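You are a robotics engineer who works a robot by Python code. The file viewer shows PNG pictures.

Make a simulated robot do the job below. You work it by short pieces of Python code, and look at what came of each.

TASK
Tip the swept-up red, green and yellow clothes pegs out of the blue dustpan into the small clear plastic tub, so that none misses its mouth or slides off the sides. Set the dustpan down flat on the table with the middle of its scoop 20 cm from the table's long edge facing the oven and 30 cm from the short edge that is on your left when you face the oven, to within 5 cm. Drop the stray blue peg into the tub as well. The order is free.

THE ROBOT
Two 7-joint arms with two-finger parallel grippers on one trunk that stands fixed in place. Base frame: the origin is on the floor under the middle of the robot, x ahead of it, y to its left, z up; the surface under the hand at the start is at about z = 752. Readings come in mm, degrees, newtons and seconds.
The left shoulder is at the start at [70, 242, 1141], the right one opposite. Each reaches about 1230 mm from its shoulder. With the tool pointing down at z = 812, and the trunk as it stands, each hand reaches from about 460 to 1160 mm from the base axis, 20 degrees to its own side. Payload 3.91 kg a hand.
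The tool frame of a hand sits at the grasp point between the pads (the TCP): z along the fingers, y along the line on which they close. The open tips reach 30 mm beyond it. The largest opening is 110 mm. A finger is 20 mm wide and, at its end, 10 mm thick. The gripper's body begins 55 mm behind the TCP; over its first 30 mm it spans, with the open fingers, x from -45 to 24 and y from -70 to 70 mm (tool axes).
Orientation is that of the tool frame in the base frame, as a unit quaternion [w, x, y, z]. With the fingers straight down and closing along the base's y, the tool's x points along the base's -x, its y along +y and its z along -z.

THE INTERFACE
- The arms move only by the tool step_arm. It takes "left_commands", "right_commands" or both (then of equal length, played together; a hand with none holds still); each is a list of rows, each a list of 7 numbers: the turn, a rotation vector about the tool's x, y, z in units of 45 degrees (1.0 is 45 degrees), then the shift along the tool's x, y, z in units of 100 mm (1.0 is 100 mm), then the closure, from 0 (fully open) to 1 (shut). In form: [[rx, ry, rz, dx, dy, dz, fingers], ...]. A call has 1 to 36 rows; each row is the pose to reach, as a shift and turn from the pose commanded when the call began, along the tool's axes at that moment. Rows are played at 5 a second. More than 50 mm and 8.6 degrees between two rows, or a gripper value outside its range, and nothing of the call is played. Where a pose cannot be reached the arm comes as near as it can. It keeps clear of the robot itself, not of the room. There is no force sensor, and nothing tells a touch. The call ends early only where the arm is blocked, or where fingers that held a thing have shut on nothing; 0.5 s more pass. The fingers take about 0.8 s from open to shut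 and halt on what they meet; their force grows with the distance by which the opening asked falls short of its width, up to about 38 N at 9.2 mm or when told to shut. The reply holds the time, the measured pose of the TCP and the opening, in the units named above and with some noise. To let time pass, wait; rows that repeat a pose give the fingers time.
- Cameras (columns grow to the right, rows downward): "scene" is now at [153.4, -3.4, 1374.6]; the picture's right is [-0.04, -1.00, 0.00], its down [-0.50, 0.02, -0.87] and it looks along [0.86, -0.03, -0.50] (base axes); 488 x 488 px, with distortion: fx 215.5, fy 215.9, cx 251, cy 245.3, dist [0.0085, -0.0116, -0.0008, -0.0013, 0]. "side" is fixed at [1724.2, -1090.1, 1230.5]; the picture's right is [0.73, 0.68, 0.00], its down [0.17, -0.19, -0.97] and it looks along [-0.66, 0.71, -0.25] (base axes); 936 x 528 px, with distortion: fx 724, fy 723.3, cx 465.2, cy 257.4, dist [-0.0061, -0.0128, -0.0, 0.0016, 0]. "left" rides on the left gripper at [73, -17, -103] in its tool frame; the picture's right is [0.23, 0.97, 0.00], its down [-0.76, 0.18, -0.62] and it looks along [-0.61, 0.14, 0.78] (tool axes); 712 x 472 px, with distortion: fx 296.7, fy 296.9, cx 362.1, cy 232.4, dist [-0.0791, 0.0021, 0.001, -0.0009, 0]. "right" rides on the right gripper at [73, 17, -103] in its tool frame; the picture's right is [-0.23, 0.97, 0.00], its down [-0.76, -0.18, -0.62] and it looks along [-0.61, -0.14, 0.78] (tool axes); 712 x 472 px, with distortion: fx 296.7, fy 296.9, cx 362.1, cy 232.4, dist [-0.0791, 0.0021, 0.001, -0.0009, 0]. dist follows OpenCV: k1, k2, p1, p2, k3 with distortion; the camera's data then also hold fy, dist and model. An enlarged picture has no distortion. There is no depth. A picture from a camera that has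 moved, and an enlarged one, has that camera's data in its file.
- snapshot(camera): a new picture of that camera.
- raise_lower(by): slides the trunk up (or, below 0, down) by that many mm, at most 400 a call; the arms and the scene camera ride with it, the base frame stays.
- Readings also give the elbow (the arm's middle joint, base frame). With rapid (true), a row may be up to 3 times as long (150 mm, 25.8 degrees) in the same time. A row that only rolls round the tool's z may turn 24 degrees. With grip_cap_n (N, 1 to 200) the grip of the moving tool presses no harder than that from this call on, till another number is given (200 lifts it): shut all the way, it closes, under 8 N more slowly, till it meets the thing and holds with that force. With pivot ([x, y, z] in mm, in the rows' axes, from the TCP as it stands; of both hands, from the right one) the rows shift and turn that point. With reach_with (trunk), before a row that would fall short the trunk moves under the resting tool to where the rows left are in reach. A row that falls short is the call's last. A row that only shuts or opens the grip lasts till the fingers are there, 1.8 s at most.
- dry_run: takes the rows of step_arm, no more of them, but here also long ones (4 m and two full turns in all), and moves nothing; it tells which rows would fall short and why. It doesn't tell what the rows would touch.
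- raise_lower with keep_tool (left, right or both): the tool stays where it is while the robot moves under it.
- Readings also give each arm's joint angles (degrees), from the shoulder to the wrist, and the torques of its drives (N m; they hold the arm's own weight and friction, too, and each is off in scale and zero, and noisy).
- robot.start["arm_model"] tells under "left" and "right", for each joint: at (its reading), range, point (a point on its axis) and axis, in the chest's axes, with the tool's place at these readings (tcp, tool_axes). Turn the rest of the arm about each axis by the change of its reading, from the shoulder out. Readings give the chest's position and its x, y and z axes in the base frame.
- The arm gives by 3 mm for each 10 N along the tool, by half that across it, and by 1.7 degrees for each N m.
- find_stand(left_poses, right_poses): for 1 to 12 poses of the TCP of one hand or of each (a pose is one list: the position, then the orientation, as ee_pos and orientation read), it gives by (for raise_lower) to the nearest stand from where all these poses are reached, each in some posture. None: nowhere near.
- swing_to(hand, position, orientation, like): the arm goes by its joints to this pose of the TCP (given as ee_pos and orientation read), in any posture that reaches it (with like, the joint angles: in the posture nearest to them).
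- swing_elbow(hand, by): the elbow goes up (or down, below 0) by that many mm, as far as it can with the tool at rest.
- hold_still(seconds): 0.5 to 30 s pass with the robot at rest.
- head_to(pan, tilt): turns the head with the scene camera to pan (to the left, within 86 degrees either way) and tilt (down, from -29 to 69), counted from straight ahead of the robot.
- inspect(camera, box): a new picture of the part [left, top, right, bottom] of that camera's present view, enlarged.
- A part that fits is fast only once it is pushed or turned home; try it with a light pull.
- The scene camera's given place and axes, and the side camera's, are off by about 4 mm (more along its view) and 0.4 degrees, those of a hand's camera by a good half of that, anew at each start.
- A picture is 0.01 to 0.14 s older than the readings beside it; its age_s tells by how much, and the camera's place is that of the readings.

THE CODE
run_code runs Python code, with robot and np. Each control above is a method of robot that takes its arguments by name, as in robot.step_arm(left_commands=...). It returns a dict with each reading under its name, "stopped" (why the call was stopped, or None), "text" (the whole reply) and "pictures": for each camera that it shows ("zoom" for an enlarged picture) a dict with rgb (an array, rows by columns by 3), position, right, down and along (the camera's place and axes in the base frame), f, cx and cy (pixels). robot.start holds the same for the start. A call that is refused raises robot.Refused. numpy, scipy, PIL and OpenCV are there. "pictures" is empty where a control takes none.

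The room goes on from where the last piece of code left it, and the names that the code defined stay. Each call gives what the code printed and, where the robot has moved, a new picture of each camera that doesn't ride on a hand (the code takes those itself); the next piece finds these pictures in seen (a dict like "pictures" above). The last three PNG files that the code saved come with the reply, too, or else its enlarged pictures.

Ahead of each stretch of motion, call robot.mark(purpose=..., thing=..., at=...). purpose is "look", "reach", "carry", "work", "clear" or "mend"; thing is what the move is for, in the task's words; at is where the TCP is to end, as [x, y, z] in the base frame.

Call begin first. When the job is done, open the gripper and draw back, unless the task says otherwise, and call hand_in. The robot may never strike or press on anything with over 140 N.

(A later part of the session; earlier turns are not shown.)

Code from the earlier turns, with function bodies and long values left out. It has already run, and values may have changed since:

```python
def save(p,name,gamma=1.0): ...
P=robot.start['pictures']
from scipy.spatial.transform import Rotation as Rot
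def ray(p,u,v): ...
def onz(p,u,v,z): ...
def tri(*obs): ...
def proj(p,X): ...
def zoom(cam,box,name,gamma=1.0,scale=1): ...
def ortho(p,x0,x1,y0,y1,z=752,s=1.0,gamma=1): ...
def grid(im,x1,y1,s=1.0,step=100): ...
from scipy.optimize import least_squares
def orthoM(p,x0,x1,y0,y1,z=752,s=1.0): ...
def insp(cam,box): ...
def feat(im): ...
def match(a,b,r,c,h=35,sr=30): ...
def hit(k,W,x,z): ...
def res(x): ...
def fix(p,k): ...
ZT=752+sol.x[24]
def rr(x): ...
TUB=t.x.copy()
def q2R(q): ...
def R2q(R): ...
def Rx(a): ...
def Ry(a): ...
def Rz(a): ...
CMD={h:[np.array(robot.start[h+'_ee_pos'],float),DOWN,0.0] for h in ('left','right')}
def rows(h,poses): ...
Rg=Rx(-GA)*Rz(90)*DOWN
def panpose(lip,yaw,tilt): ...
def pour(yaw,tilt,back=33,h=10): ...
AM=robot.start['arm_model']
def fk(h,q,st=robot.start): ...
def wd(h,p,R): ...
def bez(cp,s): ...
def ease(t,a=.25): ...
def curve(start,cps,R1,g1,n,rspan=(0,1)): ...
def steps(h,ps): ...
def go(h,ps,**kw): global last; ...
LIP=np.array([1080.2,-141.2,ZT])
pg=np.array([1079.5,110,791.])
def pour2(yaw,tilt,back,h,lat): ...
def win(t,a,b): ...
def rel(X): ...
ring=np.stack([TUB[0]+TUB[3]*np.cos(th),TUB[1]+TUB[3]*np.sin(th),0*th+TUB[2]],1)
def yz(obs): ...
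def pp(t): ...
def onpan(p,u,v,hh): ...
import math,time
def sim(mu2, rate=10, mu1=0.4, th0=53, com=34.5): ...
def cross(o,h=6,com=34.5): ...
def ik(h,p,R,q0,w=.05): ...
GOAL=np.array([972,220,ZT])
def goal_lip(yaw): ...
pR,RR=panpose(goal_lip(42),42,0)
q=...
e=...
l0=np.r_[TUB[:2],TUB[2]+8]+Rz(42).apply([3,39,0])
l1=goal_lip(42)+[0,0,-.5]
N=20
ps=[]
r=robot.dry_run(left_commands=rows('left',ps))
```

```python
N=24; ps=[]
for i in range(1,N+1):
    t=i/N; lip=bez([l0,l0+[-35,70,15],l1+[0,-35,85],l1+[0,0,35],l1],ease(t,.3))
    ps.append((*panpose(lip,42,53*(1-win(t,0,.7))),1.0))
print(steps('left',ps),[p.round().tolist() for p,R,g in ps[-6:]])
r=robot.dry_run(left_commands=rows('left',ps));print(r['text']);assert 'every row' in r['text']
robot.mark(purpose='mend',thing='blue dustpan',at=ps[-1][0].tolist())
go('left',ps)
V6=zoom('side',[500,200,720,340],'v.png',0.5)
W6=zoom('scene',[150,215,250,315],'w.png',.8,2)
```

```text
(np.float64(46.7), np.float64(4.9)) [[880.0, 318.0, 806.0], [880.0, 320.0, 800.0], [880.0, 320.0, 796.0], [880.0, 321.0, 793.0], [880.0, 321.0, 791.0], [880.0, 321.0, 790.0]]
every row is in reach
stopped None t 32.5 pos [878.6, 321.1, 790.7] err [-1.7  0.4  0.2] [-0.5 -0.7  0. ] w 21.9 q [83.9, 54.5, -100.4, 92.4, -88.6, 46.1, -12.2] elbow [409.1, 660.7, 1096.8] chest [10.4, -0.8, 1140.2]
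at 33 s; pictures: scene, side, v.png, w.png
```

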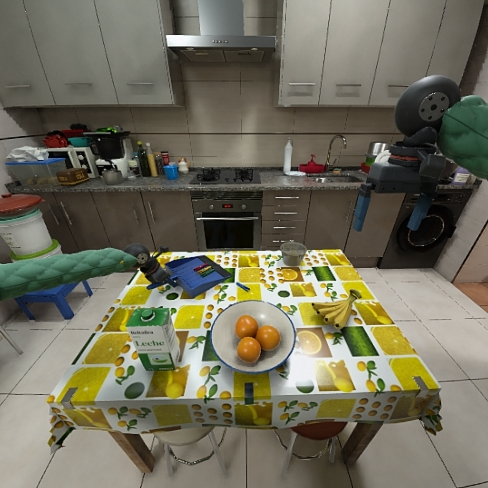

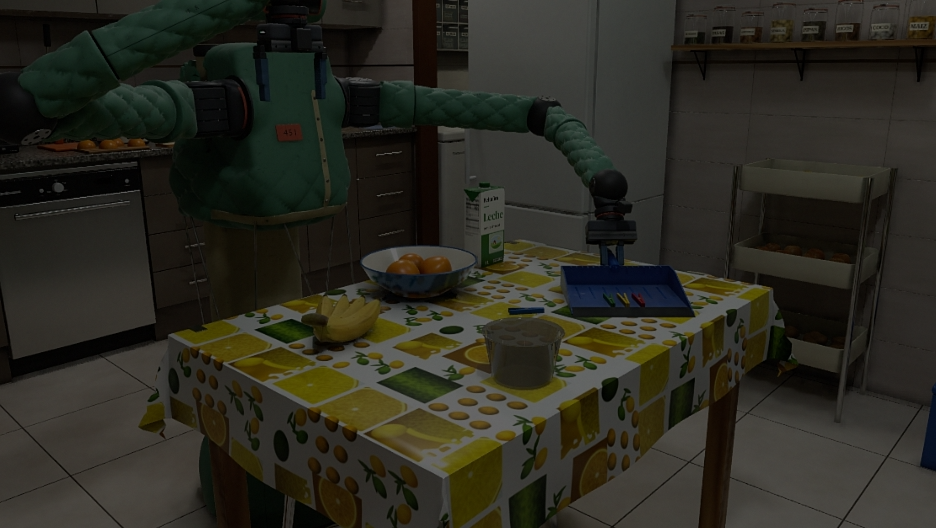

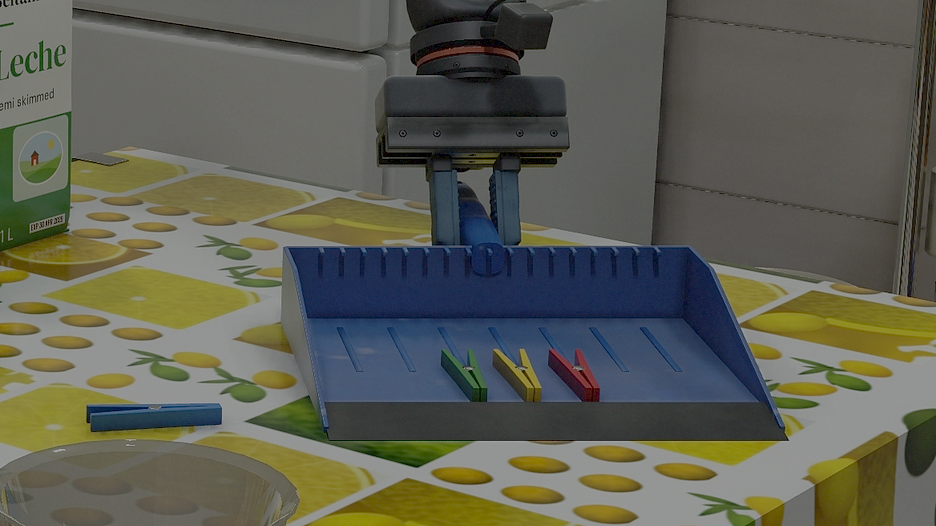

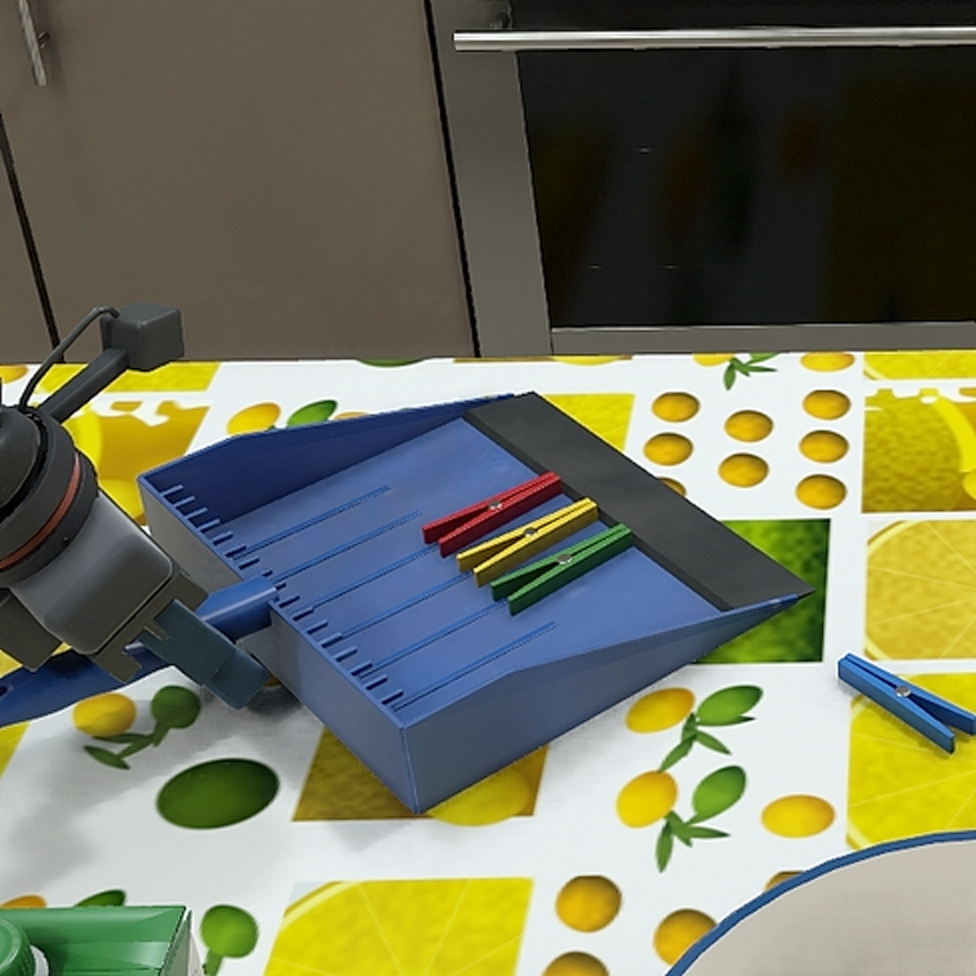

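```python
w6=fix(W6,'scene');v6=fix(V6,'side')
for n,a,b in [('lip far',(531,392),(790,440)),('lip near',(814,593),(331,440)),('back near',(405,727),(284,247)),('back far',(138,477),(692,247))]:
    print(n,*tri((w6,*a),(v6,*b)))
sd=fix(P['side'],'side');print('trolley foot',onz(sd,838,421,0),'floor in left cam',onz(P['left'],668,50,0),onz(P['left'],600,5,0),onz(P['left'],700,5,0), 'wall foot',onz(sd,900,400,0))
pL,RL,_=CMD['left'];zL=RL.apply([0,0,1])
parkL=np.array([800,650,1020.])
stL=(pL,RL,.55)
psL=[stL]+curve(stL,[pL-150*zL,parkL-[0,120,30],parkL],RL,0,13,(.2,1))
pR=np.array([879,321.5,791]);preR=pR-65*zL
psR=curve(CMD['right'],[np.array([800,-30,1120.]),preR-120*zL+[30,-40,20],preR],RR,.5,25)
psL+= [psL[-1]]*(len(psR)-len(psL))
print(steps('left',psL),steps('right',psR),min(np.linalg.norm(a[0]-b[0]) for a,b in zip(psL,psR)))
print([p.round().tolist() for p,R,g in psR[::2]])
print(robot.dry_run(left_commands=rows('left',psL+[psL[-1]]*7),right_commands=rows('right',psR+[(pR,RR,.5),(pR+[0,-100,100],RR,1)]+[(*pour2(y,t,45,7,0),1) for y,t in ((20,0),(8,30),(5,60),(5,80),(5,95))]))['text'])
```

```text
lip far [1136.1  216.9  749.8] [0.4, 0.4]
lip near [955.8  55.1 749.4] [0.8, 0.8]
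back near [812.3 212.4 797.6] [0.2, 0.2]
back far [993.5 376.3 797.1] [0.4, 0.4]
trolley foot [1098.50953291 1547.5465177     0.        ] floor in left cam [ 453.21220793 1573.79860771    0.        ] [ 427.94433106 1184.07630986    0.        ] [ 238.44704779 1616.22750762    0.        ] wall foot [1220.79918203 1886.35523929    0.        ]
(np.float64(44.7), np.float64(0.0)) (np.float64(56.6), np.float64(7.1)) 347.5891896059054
[[569.0, -297.0, 1205.0], [592.0, -269.0, 1196.0], [635.0, -211.0, 1177.0], [689.0, -123.0, 1146.0], [736.0, -30.0, 1110.0], [774.0, 60.0, 1072.0], [804.0, 144.0, 1032.0], [826.0, 218.0, 991.0], [841.0, 277.0, 949.0], [851.0, 320.0, 908.0], [856.0, 339.0, 874.0], [858.0, 344.0, 855.0], [859.0, 344.0, 848.0]]
every row is in reach
at 33 s; pictures: scene, side
```

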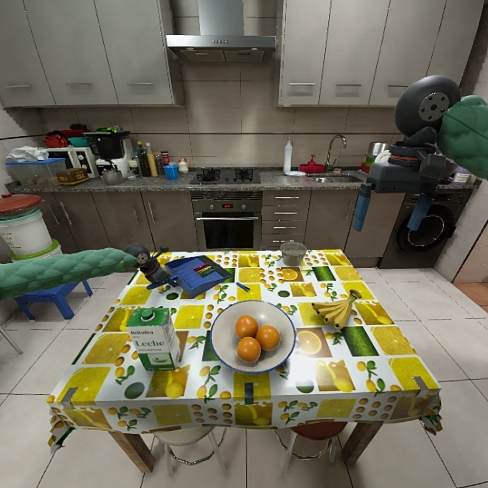

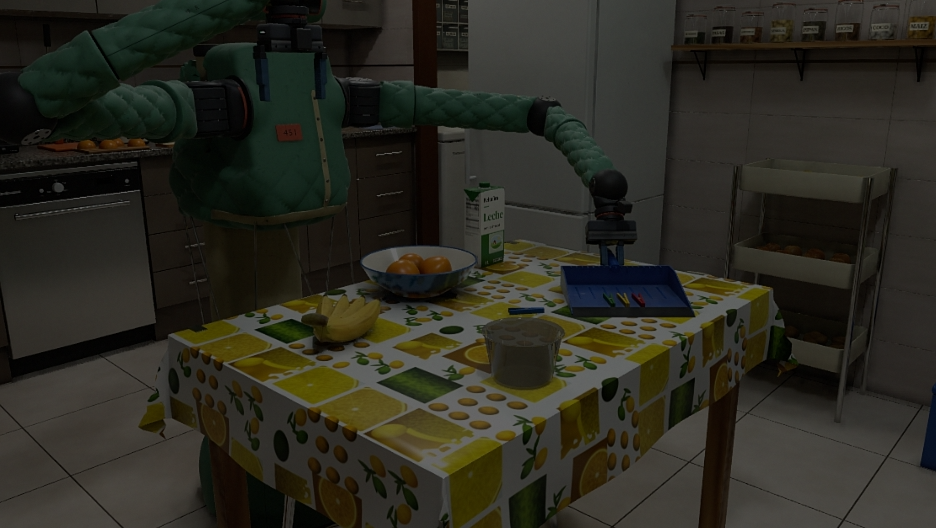

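```python
psL=[stL]+curve(stL,[pL-150*zL,parkL-[0,120,30],parkL],RL,0,13,(.2,1))
psR=curve(CMD['right'],[np.array([760,-90,1130.]),preR-150*zL+[30,-80,20],preR],RR,.5,26)
psL+= [psL[-1]]*(len(psR)-len(psL))
print(steps('right',psR),min(np.linalg.norm(a[0]-b[0]) for a,b in zip(psL,psR)))
if steps('right',psR)[0]>49.5:
    psR=curve(CMD['right'],[np.array([760,-90,1130.]),preR-150*zL+[30,-80,20],preR],RR,.5,28); psL+=[psL[-1]]*2
r=robot.dry_run(left_commands=rows('left',psL),right_commands=rows('right',psR));print(r['text']);assert 'every row' in r['text']
robot.mark(purpose='reach',thing='blue dustpan',at=pR.tolist())
go('right',psR,left_commands=rows('left',psL)); CMD['left']=list(psL[-1])
RP=robot.snapshot(camera='right')['pictures']['right'];save(RP,'r1.png')
V6=zoom('side',[500,200,720,340],'v.png',0.5)
W6=zoom('scene',[135,215,245,325],'w.png',.8,2)
```

```text
(np.float64(49.7), np.float64(6.8)) 350.62655289422037
every row is in reach
stopped None t 39.3 pos [856.2, 342.1, 848.1] err [-2.4 -2.1 -0.3] [-0.   0.2  0.1] w 57.0 q [92.1, -19.2, -110.3, 50.8, 79.8, -87.9, -60.4] elbow [570.4, -31.1, 1146.1] chest [11.1, 9.3, 1139.5]
at 39 s; pictures: scene, side, r1.png, v.png, w.png
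```

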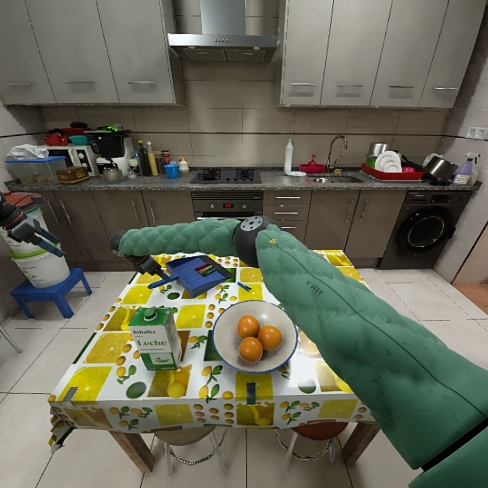

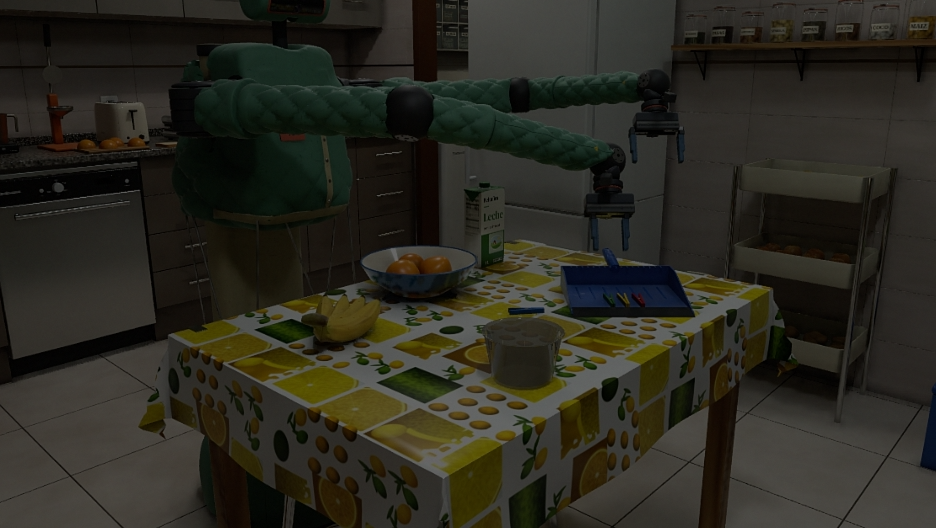

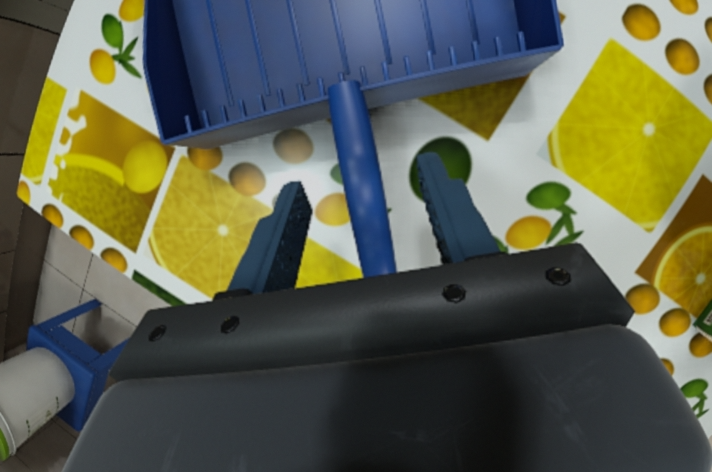

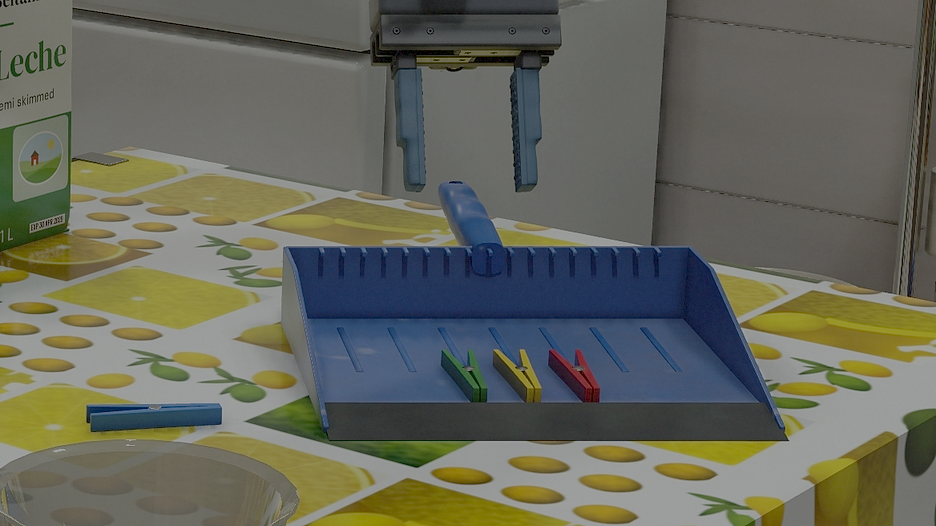

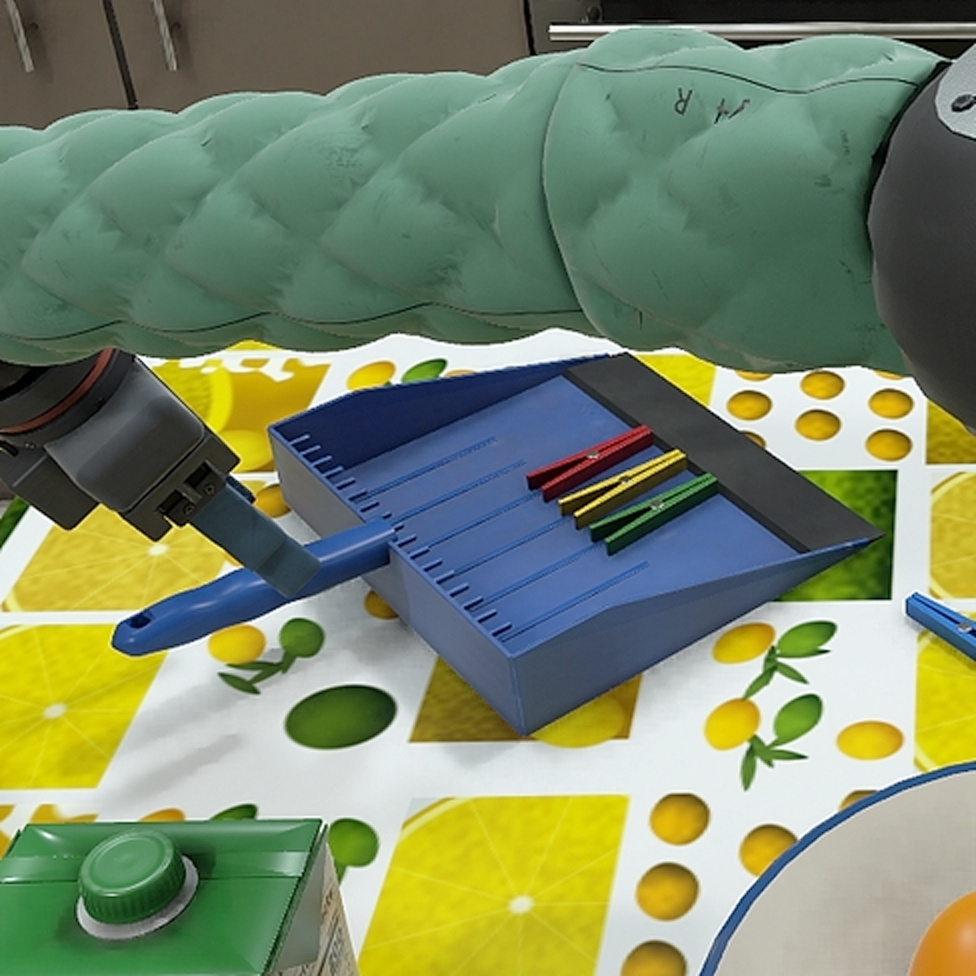

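```python
rp=fix(RP,'right')
c1,c2=onz(rp,162,143,797.6),onz(rp,562,46,797.6);hm=(onz(rp,338,160,797)+onz(rp,376,155,797))/2
print(c1,c2,hm,Rz(-42).apply((c1+c2)/2-pR),Rz(-42).apply(hm-pR))
latc=Rz(-42).apply(hm-pR)[0]; assert abs(latc)<6
pRc=pR+Rz(42).apply([2.8+.5*latc,0,0])
go('right',curve(CMD['right'],[pRc],RR,.6,6)+[(pRc,RR,1.0)]*2)
GR=last;RP2=robot.snapshot(camera='right')['pictures']['right'];save(RP2,'r0.png')
assert 18<last['right_gripper_width']<26
robot.mark(purpose='carry',thing='blue dustpan',at=pour2(7,40,40,10,2)[0].tolist())
go('right',curve(CMD['right'],[pRc+[0,-1,13]],RR,1,3))
RP3=robot.snapshot(camera='right')['pictures']['right'];save(RP3,'r1.png')
V6=zoom('side',[500,200,720,340],'v.png',0.5)
```

```text
[995.5815758  378.28296388 797.6       ] [815.05172876 216.37721331 797.6       ] [880.76843562 324.83944562 797.        ] [  3.38425649 -35.57102209   6.6       ] [3.54872905 1.29837733 6.        ]
stopped None t 41.5 pos [880.5, 323.8, 791.7] err [-1.9 -0.8  0.7] [ 0. -0. -0.] w 21.8 q [88.1, -19.5, -113.6, 46.3, 78.8, -83.7, -62.3] elbow [570.6, -32.5, 1114.3] chest [12.1, 9.2, 1143.3]
stopped None t 42.6 pos [881.6, 322.8, 804.7] err [-0.8 -0.8  0.7] [ 0.3  0.4 -0.1] w 21.8 q [88.9, -18.9, -112.7, 47.1, 79.0, -84.3, -62.6] elbow [569.9, -34.4, 1120.3] chest [12.4, 9.1, 1143.3]
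at 43 s; pictures: scene, side, r0.png, r1.png, v.png
```

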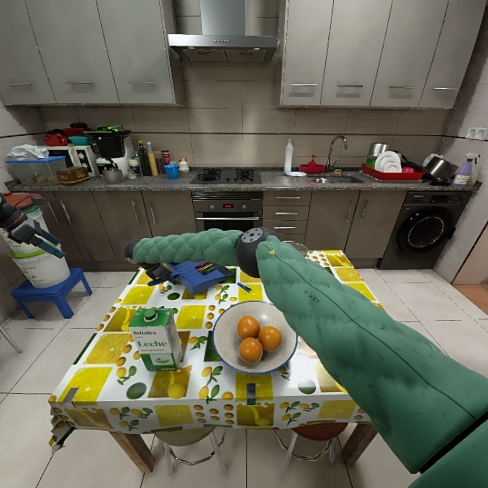

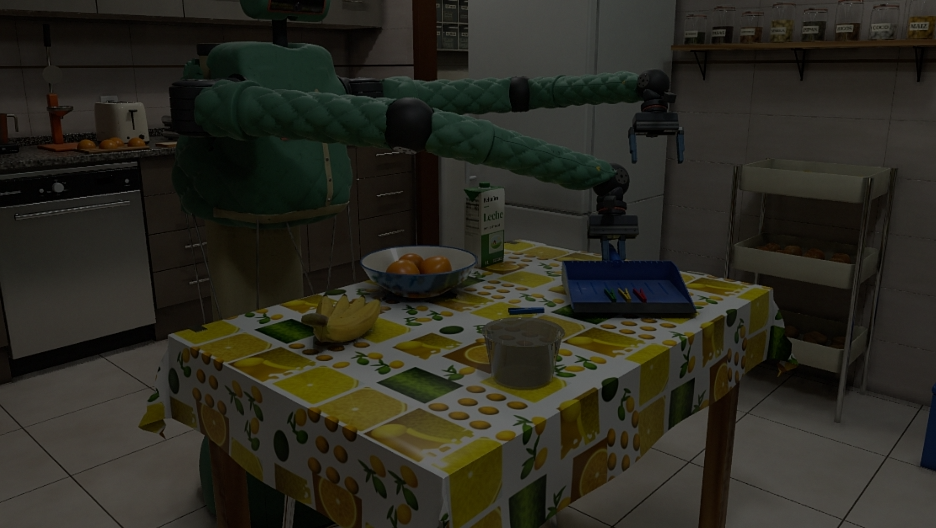

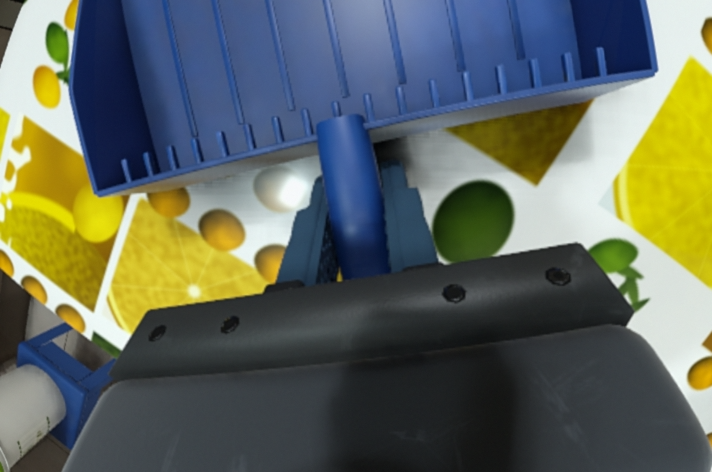

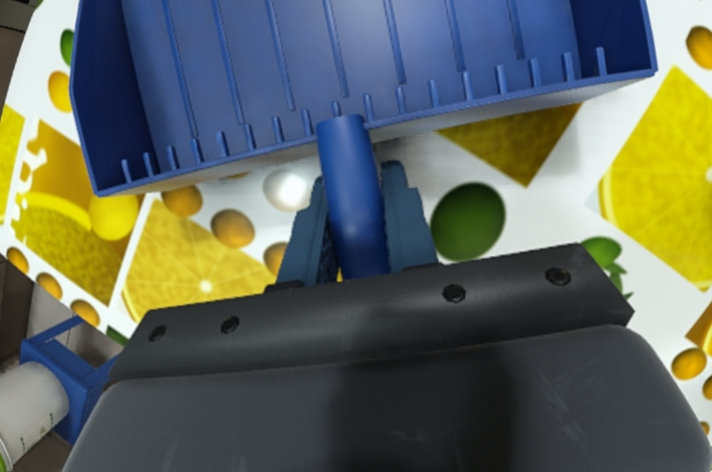

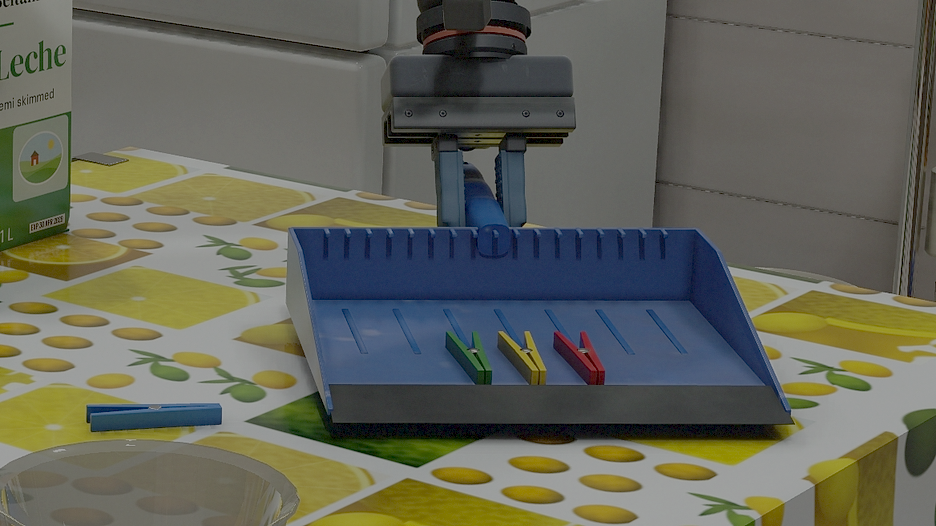

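```python
YAW=4
def lipof(h):
    p,R,_=CMD[h]; return p-(R*Rg.inv()).apply(pg-LIP)
l0=lipof('right'); l1=np.r_[TUB[:2],TUB[2]+13]+Rz(YAW).apply([2,40,0])
N=24; ps=[]
for i in range(1,N+1):
    t=i/N; lip=bez([l0,l0+[0,-25,85],l1+[0,150,12],l1],win(t,0,.8))
    ps.append((*panpose(lip,42+(YAW-42)*win(t,.1,.95),45*win(t,.42,1)),1.0))
print(steps('right',ps),max(wd('right',p,R) for p,R,g in ps))
r=robot.dry_run(right_commands=rows('right',ps+[(*pour2(YAW,t,b,6,2),1) for t,b in ((60,40),(70,45),(80,57),(90,58),(100,58))]));print(r['text']);assert 'every row' in r['text']
robot.mark(purpose='carry',thing='blue dustpan',at=ps[-1][0].tolist())
go('right',ps)
V7=zoom('side',[420,180,680,400],'v.png',0.5)
W7=zoom('scene',[230,185,320,275],'w.png',.8,2)
```

```text
(np.float64(35.9), np.float64(5.7)) 997.0
every row is in reach
stopped None t 47.8 pos [1046.2, -52.5, 1048.6] err [-1.5 -0.9  0.6] [-0.1 -0.1  0.1] w 21.8 q [95.4, 15.4, -88.5, 47.9, 106.6, -86.7, -61.2] elbow [598.2, -346.5, 1194.7] chest [11.9, 5.1, 1139.7]
at 48 s; pictures: scene, side, v.png, w.png
```

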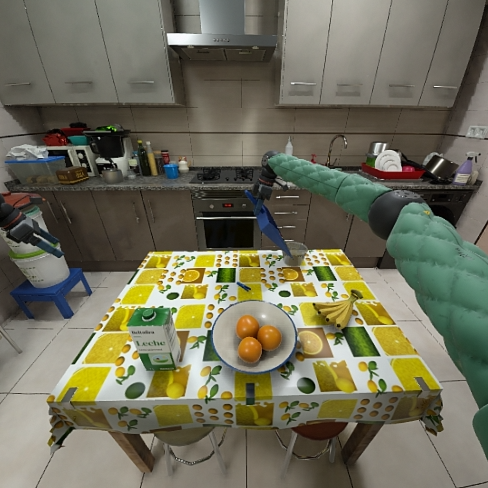

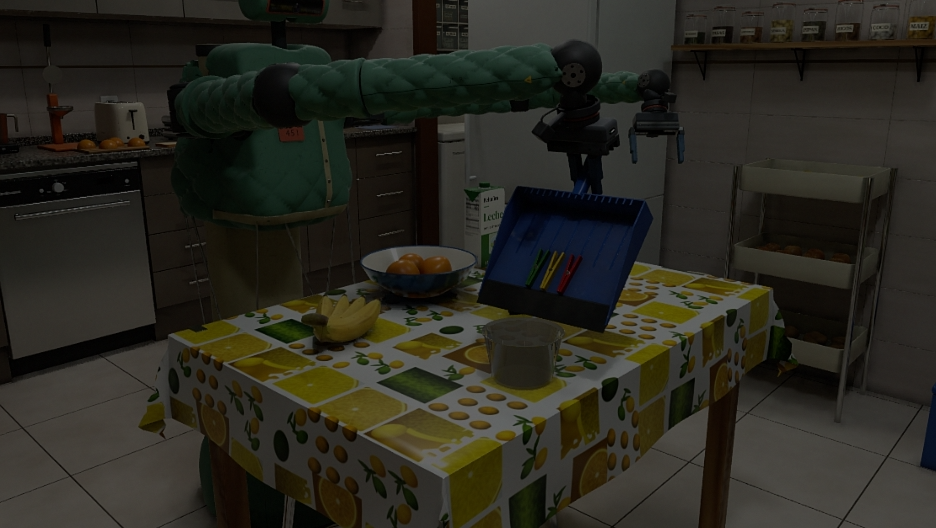

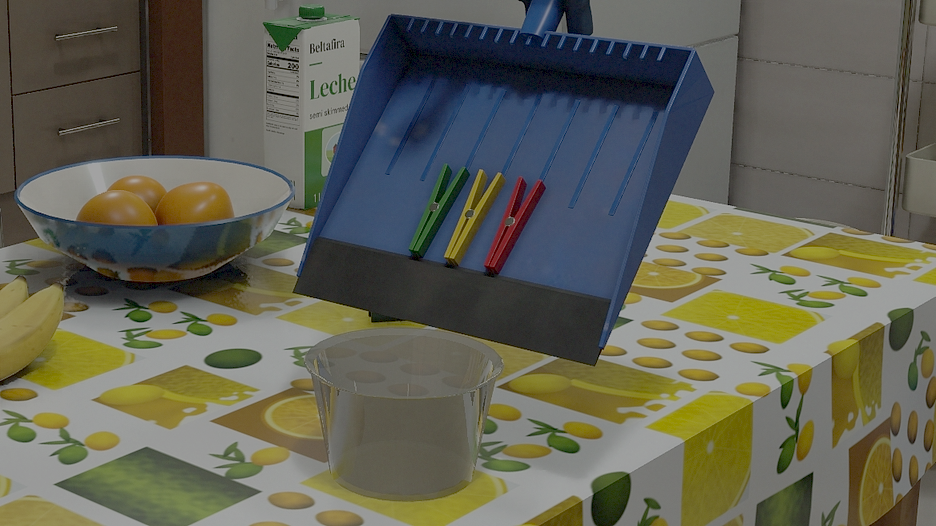

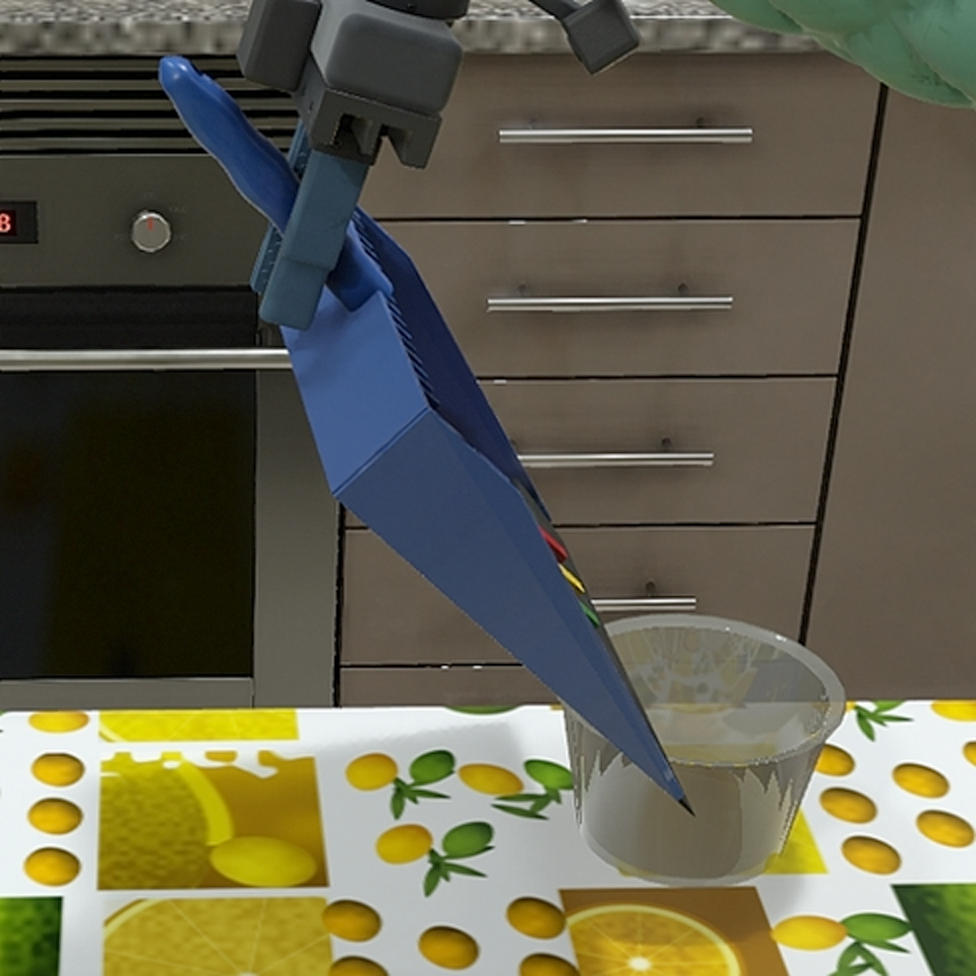

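```python
w7=fix(W7,'scene');v7=fix(V7,'side')
Xn,e=tri((w7,695,816),(v7,292,293));print('lip near',rel(Xn),e)
Xb,e=tri((w7,430,406),(v7,389,15));print('back near',rel(Xb),e)
MOD={'ln':[-121,0,0],'lf':[121,0,0],'bn':[-121.5,215.5,47.6],'bf':[121.5,215.5,47.6],'un':[-122,216,0],'uf':[122,216,0]}
def fitpan(obs,x0):
    def T(x,m): return TUB[:3]+Rz(YAW).apply(x[:3])+(Rz(x[3])*Ry(x[5])*Rx(x[4])).apply(m)
    s=least_squares(lambda x:np.concatenate([proj(p,T(x,MOD[k]))[0]-uv for p,k,uv in obs]),x0)
    print('lat,back,h,yaw,tilt,roll',s.x.round(1),s.fun.round(1));return s.x,T
x,T=fitpan([(w7,'ln',(695,816)),(w7,'bn',(430,406)),(w7,'un',(335,496)),(v7,'ln',(292,293)),(v7,'lf',(595,366)),(v7,'bn',(389,15)),(v7,'bf',(694,48)),(v7,'uf',(714,93))],[0,40,13,4,45,0])
Rp=Rz(x[3])*Ry(x[5])*Rx(x[4]);nn=Rp.apply([0,0,1]);Xn=T(x,[0,0,0])
print([rel(onpan(v7,u,v,13.5)) for u,v in ((435,207),(469,213),(511,221))])
uv=proj(w7,ring);print(uv.min(0),uv.max(0));uv=proj(v7,ring);print(uv.min(0),uv.max(0))
```

```text
lip near [-120.2   36.1   12.9] [0.3, 0.3]
back near [-120.2  153.7  199. ] [0.1, 0.1]
lat,back,h,yaw,tilt,roll [ 1.1 36.4 12.7  4.4 45.1  0. ] [ 0.4 -0.7  0.   1.3 -1.  -1.2 -0.4  0.6  0.1  1.  -0.8 -0.4  0.1  1.5
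 -0.2 -2. ]
[array([-31.8,  85.3,  81.2]), array([-4.3, 85.7, 81.5]), array([28.9, 86. , 81.5])]
[551.17553273 613.89045657] [846.16713889 764.91479965]
[301.82615434 327.2429443 ] [502.198639   397.45231062]
at 48 s; pictures: none, as the robot has not moved
```

```python
def pr(t): return (*pour2(YAW,t,float(np.interp(t,[45,66,76,80,100],[40,42,53,63,63])),13-7*win(t,45,58),2+1.5*win(t,45,58)),1.0)
robot.mark(purpose='work',thing='blue dustpan',at=pr(76)[0].tolist())
go('right',[pr(45+31*ease(i/15,.2)) for i in range(1,16)])
V7=zoom('side',[420,160,680,400],'v.png',0.5)
W7=zoom('scene',[245,185,335,275],'w.png',.8,2)
```

```text
stopped None t 51.0 pos [1057.0, -166.5, 1088.3] err [-0.2 -0.7  0.1] [-0.2  0.3  0.4] w 21.8 q [88.3, 24.5, -71.9, 44.8, 122.3, -86.7, -72.4] elbow [575.9, -433.6, 1139.1] chest [13.0, 2.6, 1143.2]
at 51 s; pictures: scene, side, v.png, w.png
```

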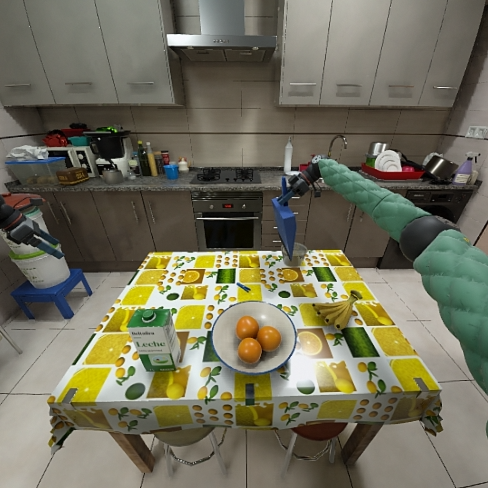

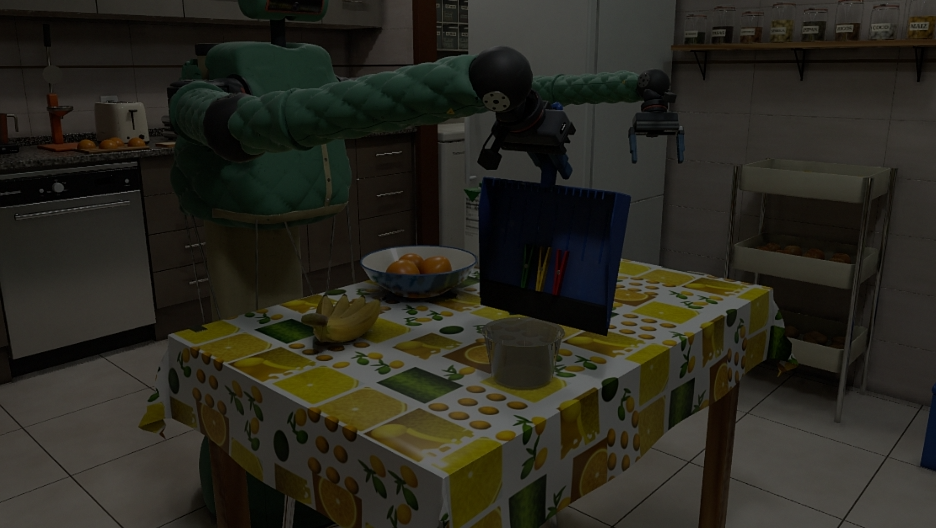

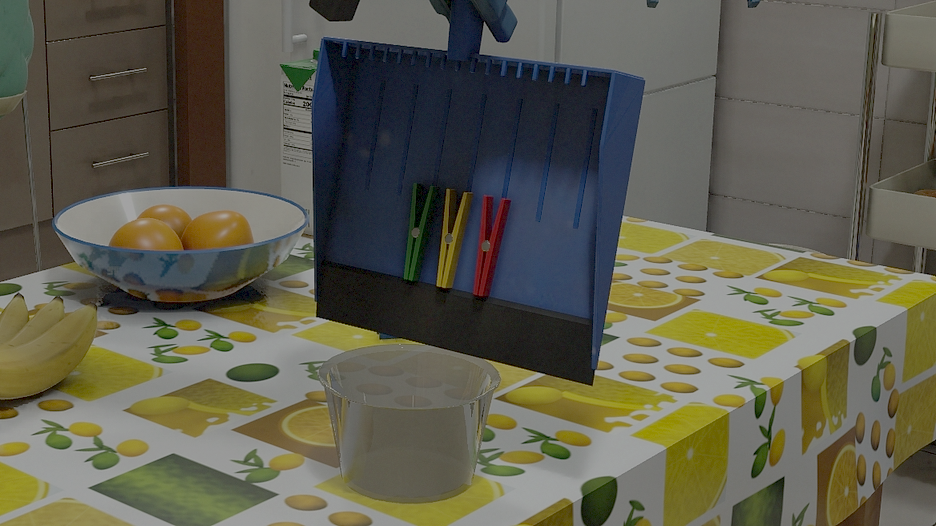

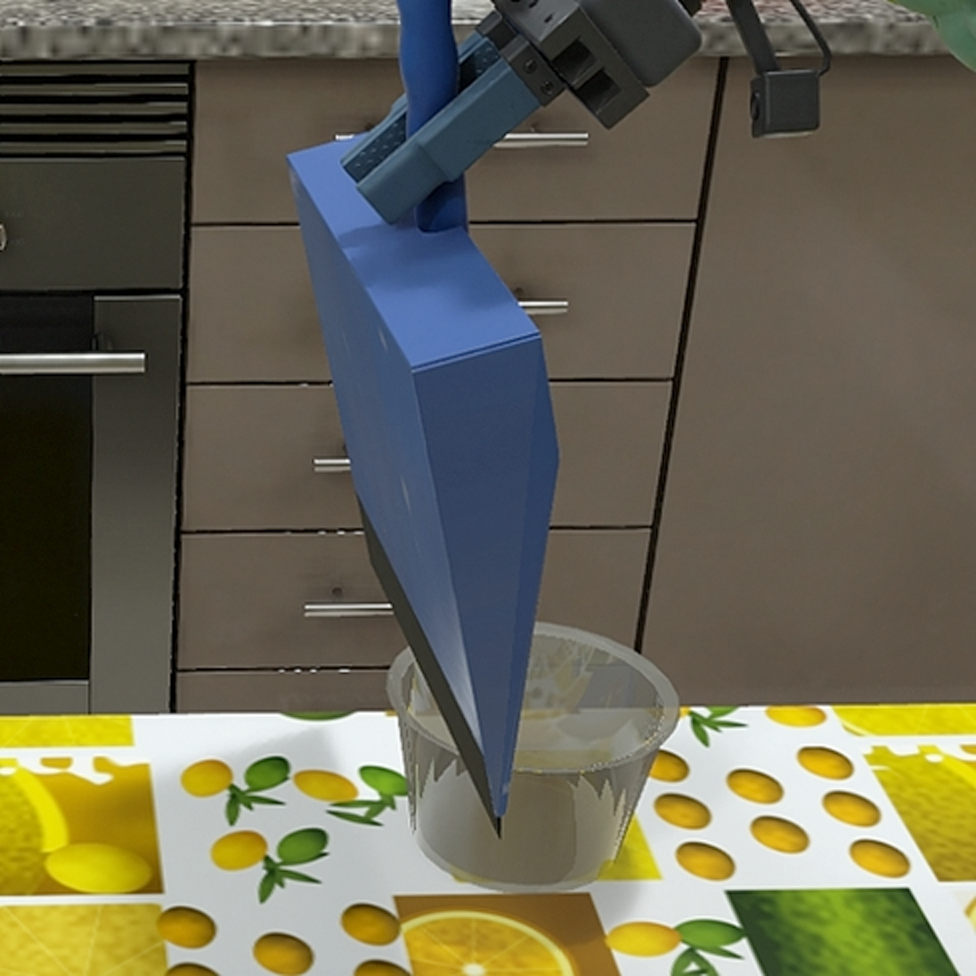

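```python
w7=fix(W7,'scene');v7=fix(V7,'side')
x,T=fitpan([(w7,'ln',(500,839)),(w7,'bn',(540,335)),(w7,'un',(413,372)),(w7,'uf',(287,156)),(v7,'ln',(316,317)),(v7,'lf',(592,385)),(v7,'bn',(322,38)),(v7,'bf',(615,72)),(v7,'uf',(645,79))],[0,50,6,4,76,0])
Rp=Rz(x[3])*Ry(x[5])*Rx(x[4]);nn=Rp.apply([0,0,1]);Xn=T(x,[0,0,0])
print([rel(onpan(v7,u,v,13.5)) for u,v in ((416,232),(449,238),(486,246))])
K2=zoom('side',[505,240,585,305],'a.png',0.38)
K3=zoom('side',[515,275,565,303],'b.png',0.33)
```

```text
lat,back,h,yaw,tilt,roll [ 1.3 47.7  4.8  4.3 75.7  0.2] [-0.  -0.1  0.4  0.6 -0.8 -1.8 -1.3 -1.2 -0.7  1.5 -0.1  1.9 -0.7  0.7
 -1.5 -0.1 -0.5  0.2]
[array([-31.3,  55. ,  89. ]), array([-2.4, 55.2, 89.2]), array([29.3, 55.2, 88.6])]
at 51 s; pictures: a.png, b.png
```

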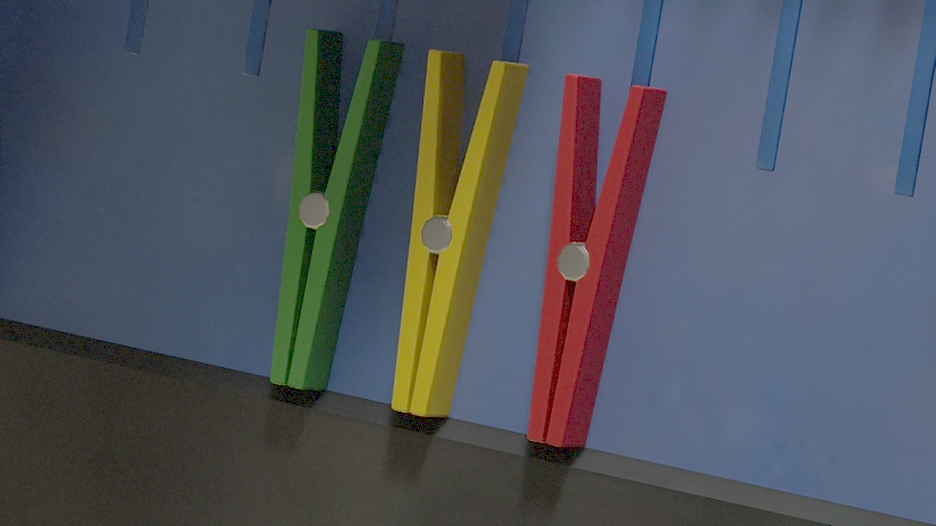

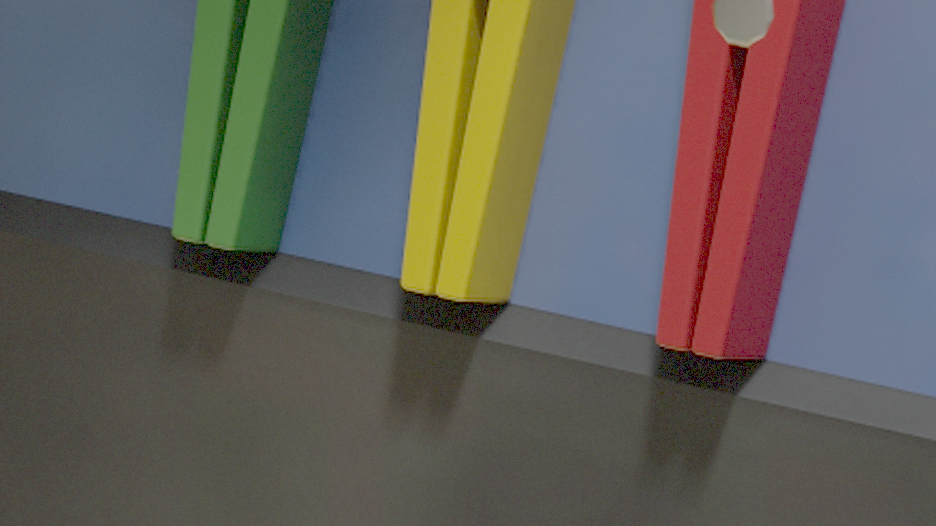

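```python
g=K3['rgb'].astype(float).mean(2)
prof=np.mean([g[int(round(350+(c-800)*.2285)):int(round(350+(c-800)*.2285))+80,c] for c in range(800,900)],0);print(prof.round(1))
def sim2(mu2,L,H,rate=6,mu1=.4,th0=76,com=34.5,k=2e6,c=900):
    dt=4e-5;I=(72**2+100)/12;g=9810
    body=[(com,-5),(com,5),(com-72,5),(com-72,-5)]
    th=math.radians(th0);om=math.radians(rate)
    def rot(a,p): return (p[0]*math.cos(a)+p[1]*math.sin(a),-p[0]*math.sin(a)+p[1]*math.cos(a))
    x,z=rot(th,(-46-com,8));a=th;vx=om*z;vz=-om*x;w=om;cr=(-46+L,3+H)
    segs=[((-216,3),(-46,3),mu1),((-46,3),cr,mu2),(cr,(0,0),mu2)]
    mem={};out=[];n=0
    while z>-60 and th<2:
        fx=0;fz=-g;tq=0;cs=[]
        for i,b in enumerate(body):
            r=rot(a,b);P_=(x+r[0],z+r[1]);q=rot(-th,P_)
            for j,(s,e,mu) in enumerate(segs):
                if s[0]-(.05 if j==1 else 0)<=q[0]<=e[0]+(.05 if j==0 else 0):
                    l=math.hypot(e[0]-s[0],e[1]-s[1]);nn=(-(e[1]-s[1])/l,(e[0]-s[0])/l);d=-((q[0]-s[0])*nn[0]+(q[1]-s[1])*nn[1])
                    if 0<d<1: cs.append(((i,j),P_,rot(th,nn),d,mu))
        for j,v in enumerate([cr,(0,0)]):
            P_=rot(th,v);q=rot(-a,(P_[0]-x,P_[1]-z))
            if com-72<q[0]<com and -5<q[1]<5:
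                d,nn=min((com-q[0],(-1,0)),(q[1]+5,(0,1)),(5-q[1],(0,-1)));cs.append(((9,j),P_,rot(a,nn),d,mu2))
        m2={}
        for key,P_,nn,d,mu in cs:
            r=(P_[0]-x,P_[1]-z);v=(vx+w*r[1]-om*P_[1],vz-w*r[0]+om*P_[0]);t=(nn[1],-nn[0])
            N=max(0,k*d-c*(v[0]*nn[0]+v[1]*nn[1]));vt=v[0]*t[0]+v[1]*t[1]
            s=mem.get(key,0)+vt*dt;T=-k*s-c*vt
            if abs(T)>mu*N: T=math.copysign(mu*N,T);s=-T/k
            m2[key]=s;f=(N*nn[0]+T*t[0],N*nn[1]+T*t[1]);fx+=f[0];fz+=f[1];tq+=r[1]*f[0]-r[0]*f[1]
        mem=m2;vx+=fx*dt;vz+=fz*dt;w+=tq/I*dt;x+=vx*dt;z+=vz*dt;a+=w*dt;th+=om*dt;n+=1
        if n%50==0: out.append((math.degrees(th),x,z,math.degrees(a),vx,vz))
    return np.array(out)
for L,H,mu in ((4,4,.7),(4,4,1.0),(4,3,.9),(4,3,1.0),(4,3,1.2),(3.5,2,1.2),(3.5,2,1.5),(1,3,.4)):
    o=sim2(mu,L,H);i=np.argmax(o[:,2]<-6);print(L,H,mu,o[i].round(),cross(o))
```

```text
[32.7 32.5 32.7 32.7 32.6 32.7 32.7 32.7 32.6 32.6 32.8 32.7 32.9 33.1
 33.4 31.2 25.8 19.2 15.5 15.2 16.1 16.7 16.9 17.1 17.2 17.2 17.3 17.4
 17.3 17.2 17.3 17.2 17.2 17.2 17.1 17.1 17.  16.9 17.  17.1 17.  17.1
 17.1 17.1 17.  16.9 17.  16.9 16.9 16.8 16.8 16.8 16.9 16.9 17.1 17.2
 17.9 18.3 17.2 13.5  9.3  7.3  7.3  7.8  8.2  8.2  8.3  8.4  8.5  8.6
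  8.8  8.9  9.1  9.3  9.4  9.5  9.4  9.4  9.3  9.3]
4 4 0.7 [   81.    18.    -6.    75.   254. -1167.] [11. 25.]
4 4 1.0 [   85.    59.    -7.   200.   336. -1244.] [27. 94.]
4 3 0.9 [   79.    15.    -7.    76.   241. -1163.] [ 9. 22.]
4 3 1.0 [   85.    58.    -7.   210.   335. -1233.] [33. 91.]
4 3 1.2 [   85.    58.    -7.   210.   336. -1234.] [33. 91.]
3.5 2 1.2 [   81.    13.    -8.    79.   187. -1185.] [ 6. 19.]
3.5 2 1.5 [   85.    53.    -6.   218.   290. -1229.] [34. 86.]
1 3 0.4 [   85.    56.    -8.   201.   295. -1264.] [24. 91.]
at 51 s; pictures: none, as the robot has not moved
```

```python
def pr(t): return (*pour2(YAW,t,float(np.interp(t,[76,78,81,83,100],[53,52,53,61,62])),6+.5*win(t,76,80),3.5+.8*win(t,76,80)),1.0)
robot.mark(purpose='work',thing='blue dustpan',at=pr(81)[0].tolist())
go('right',[pr(76+5*ease(i/6,.3)) for i in range(1,7)])
V7=zoom('side',[420,160,680,400],'v.png',0.5)
W7=zoom('scene',[245,185,335,275],'w.png',.8,2)
K3=zoom('side',[515,275,565,303],'b.png',0.33)
```

```text
stopped None t 52.5 pos [1058.4, -188.7, 1090.0] err [-1.1 -0.8  0.4] [-0.3 -0.   0.1] w 21.8 q [86.9, 25.2, -68.9, 43.1, 124.6, -87.4, -74.6] elbow [573.1, -443.0, 1130.2] chest [13.0, 2.5, 1143.2]
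at 53 s; pictures: scene, side, v.png, w.png, b.png
```

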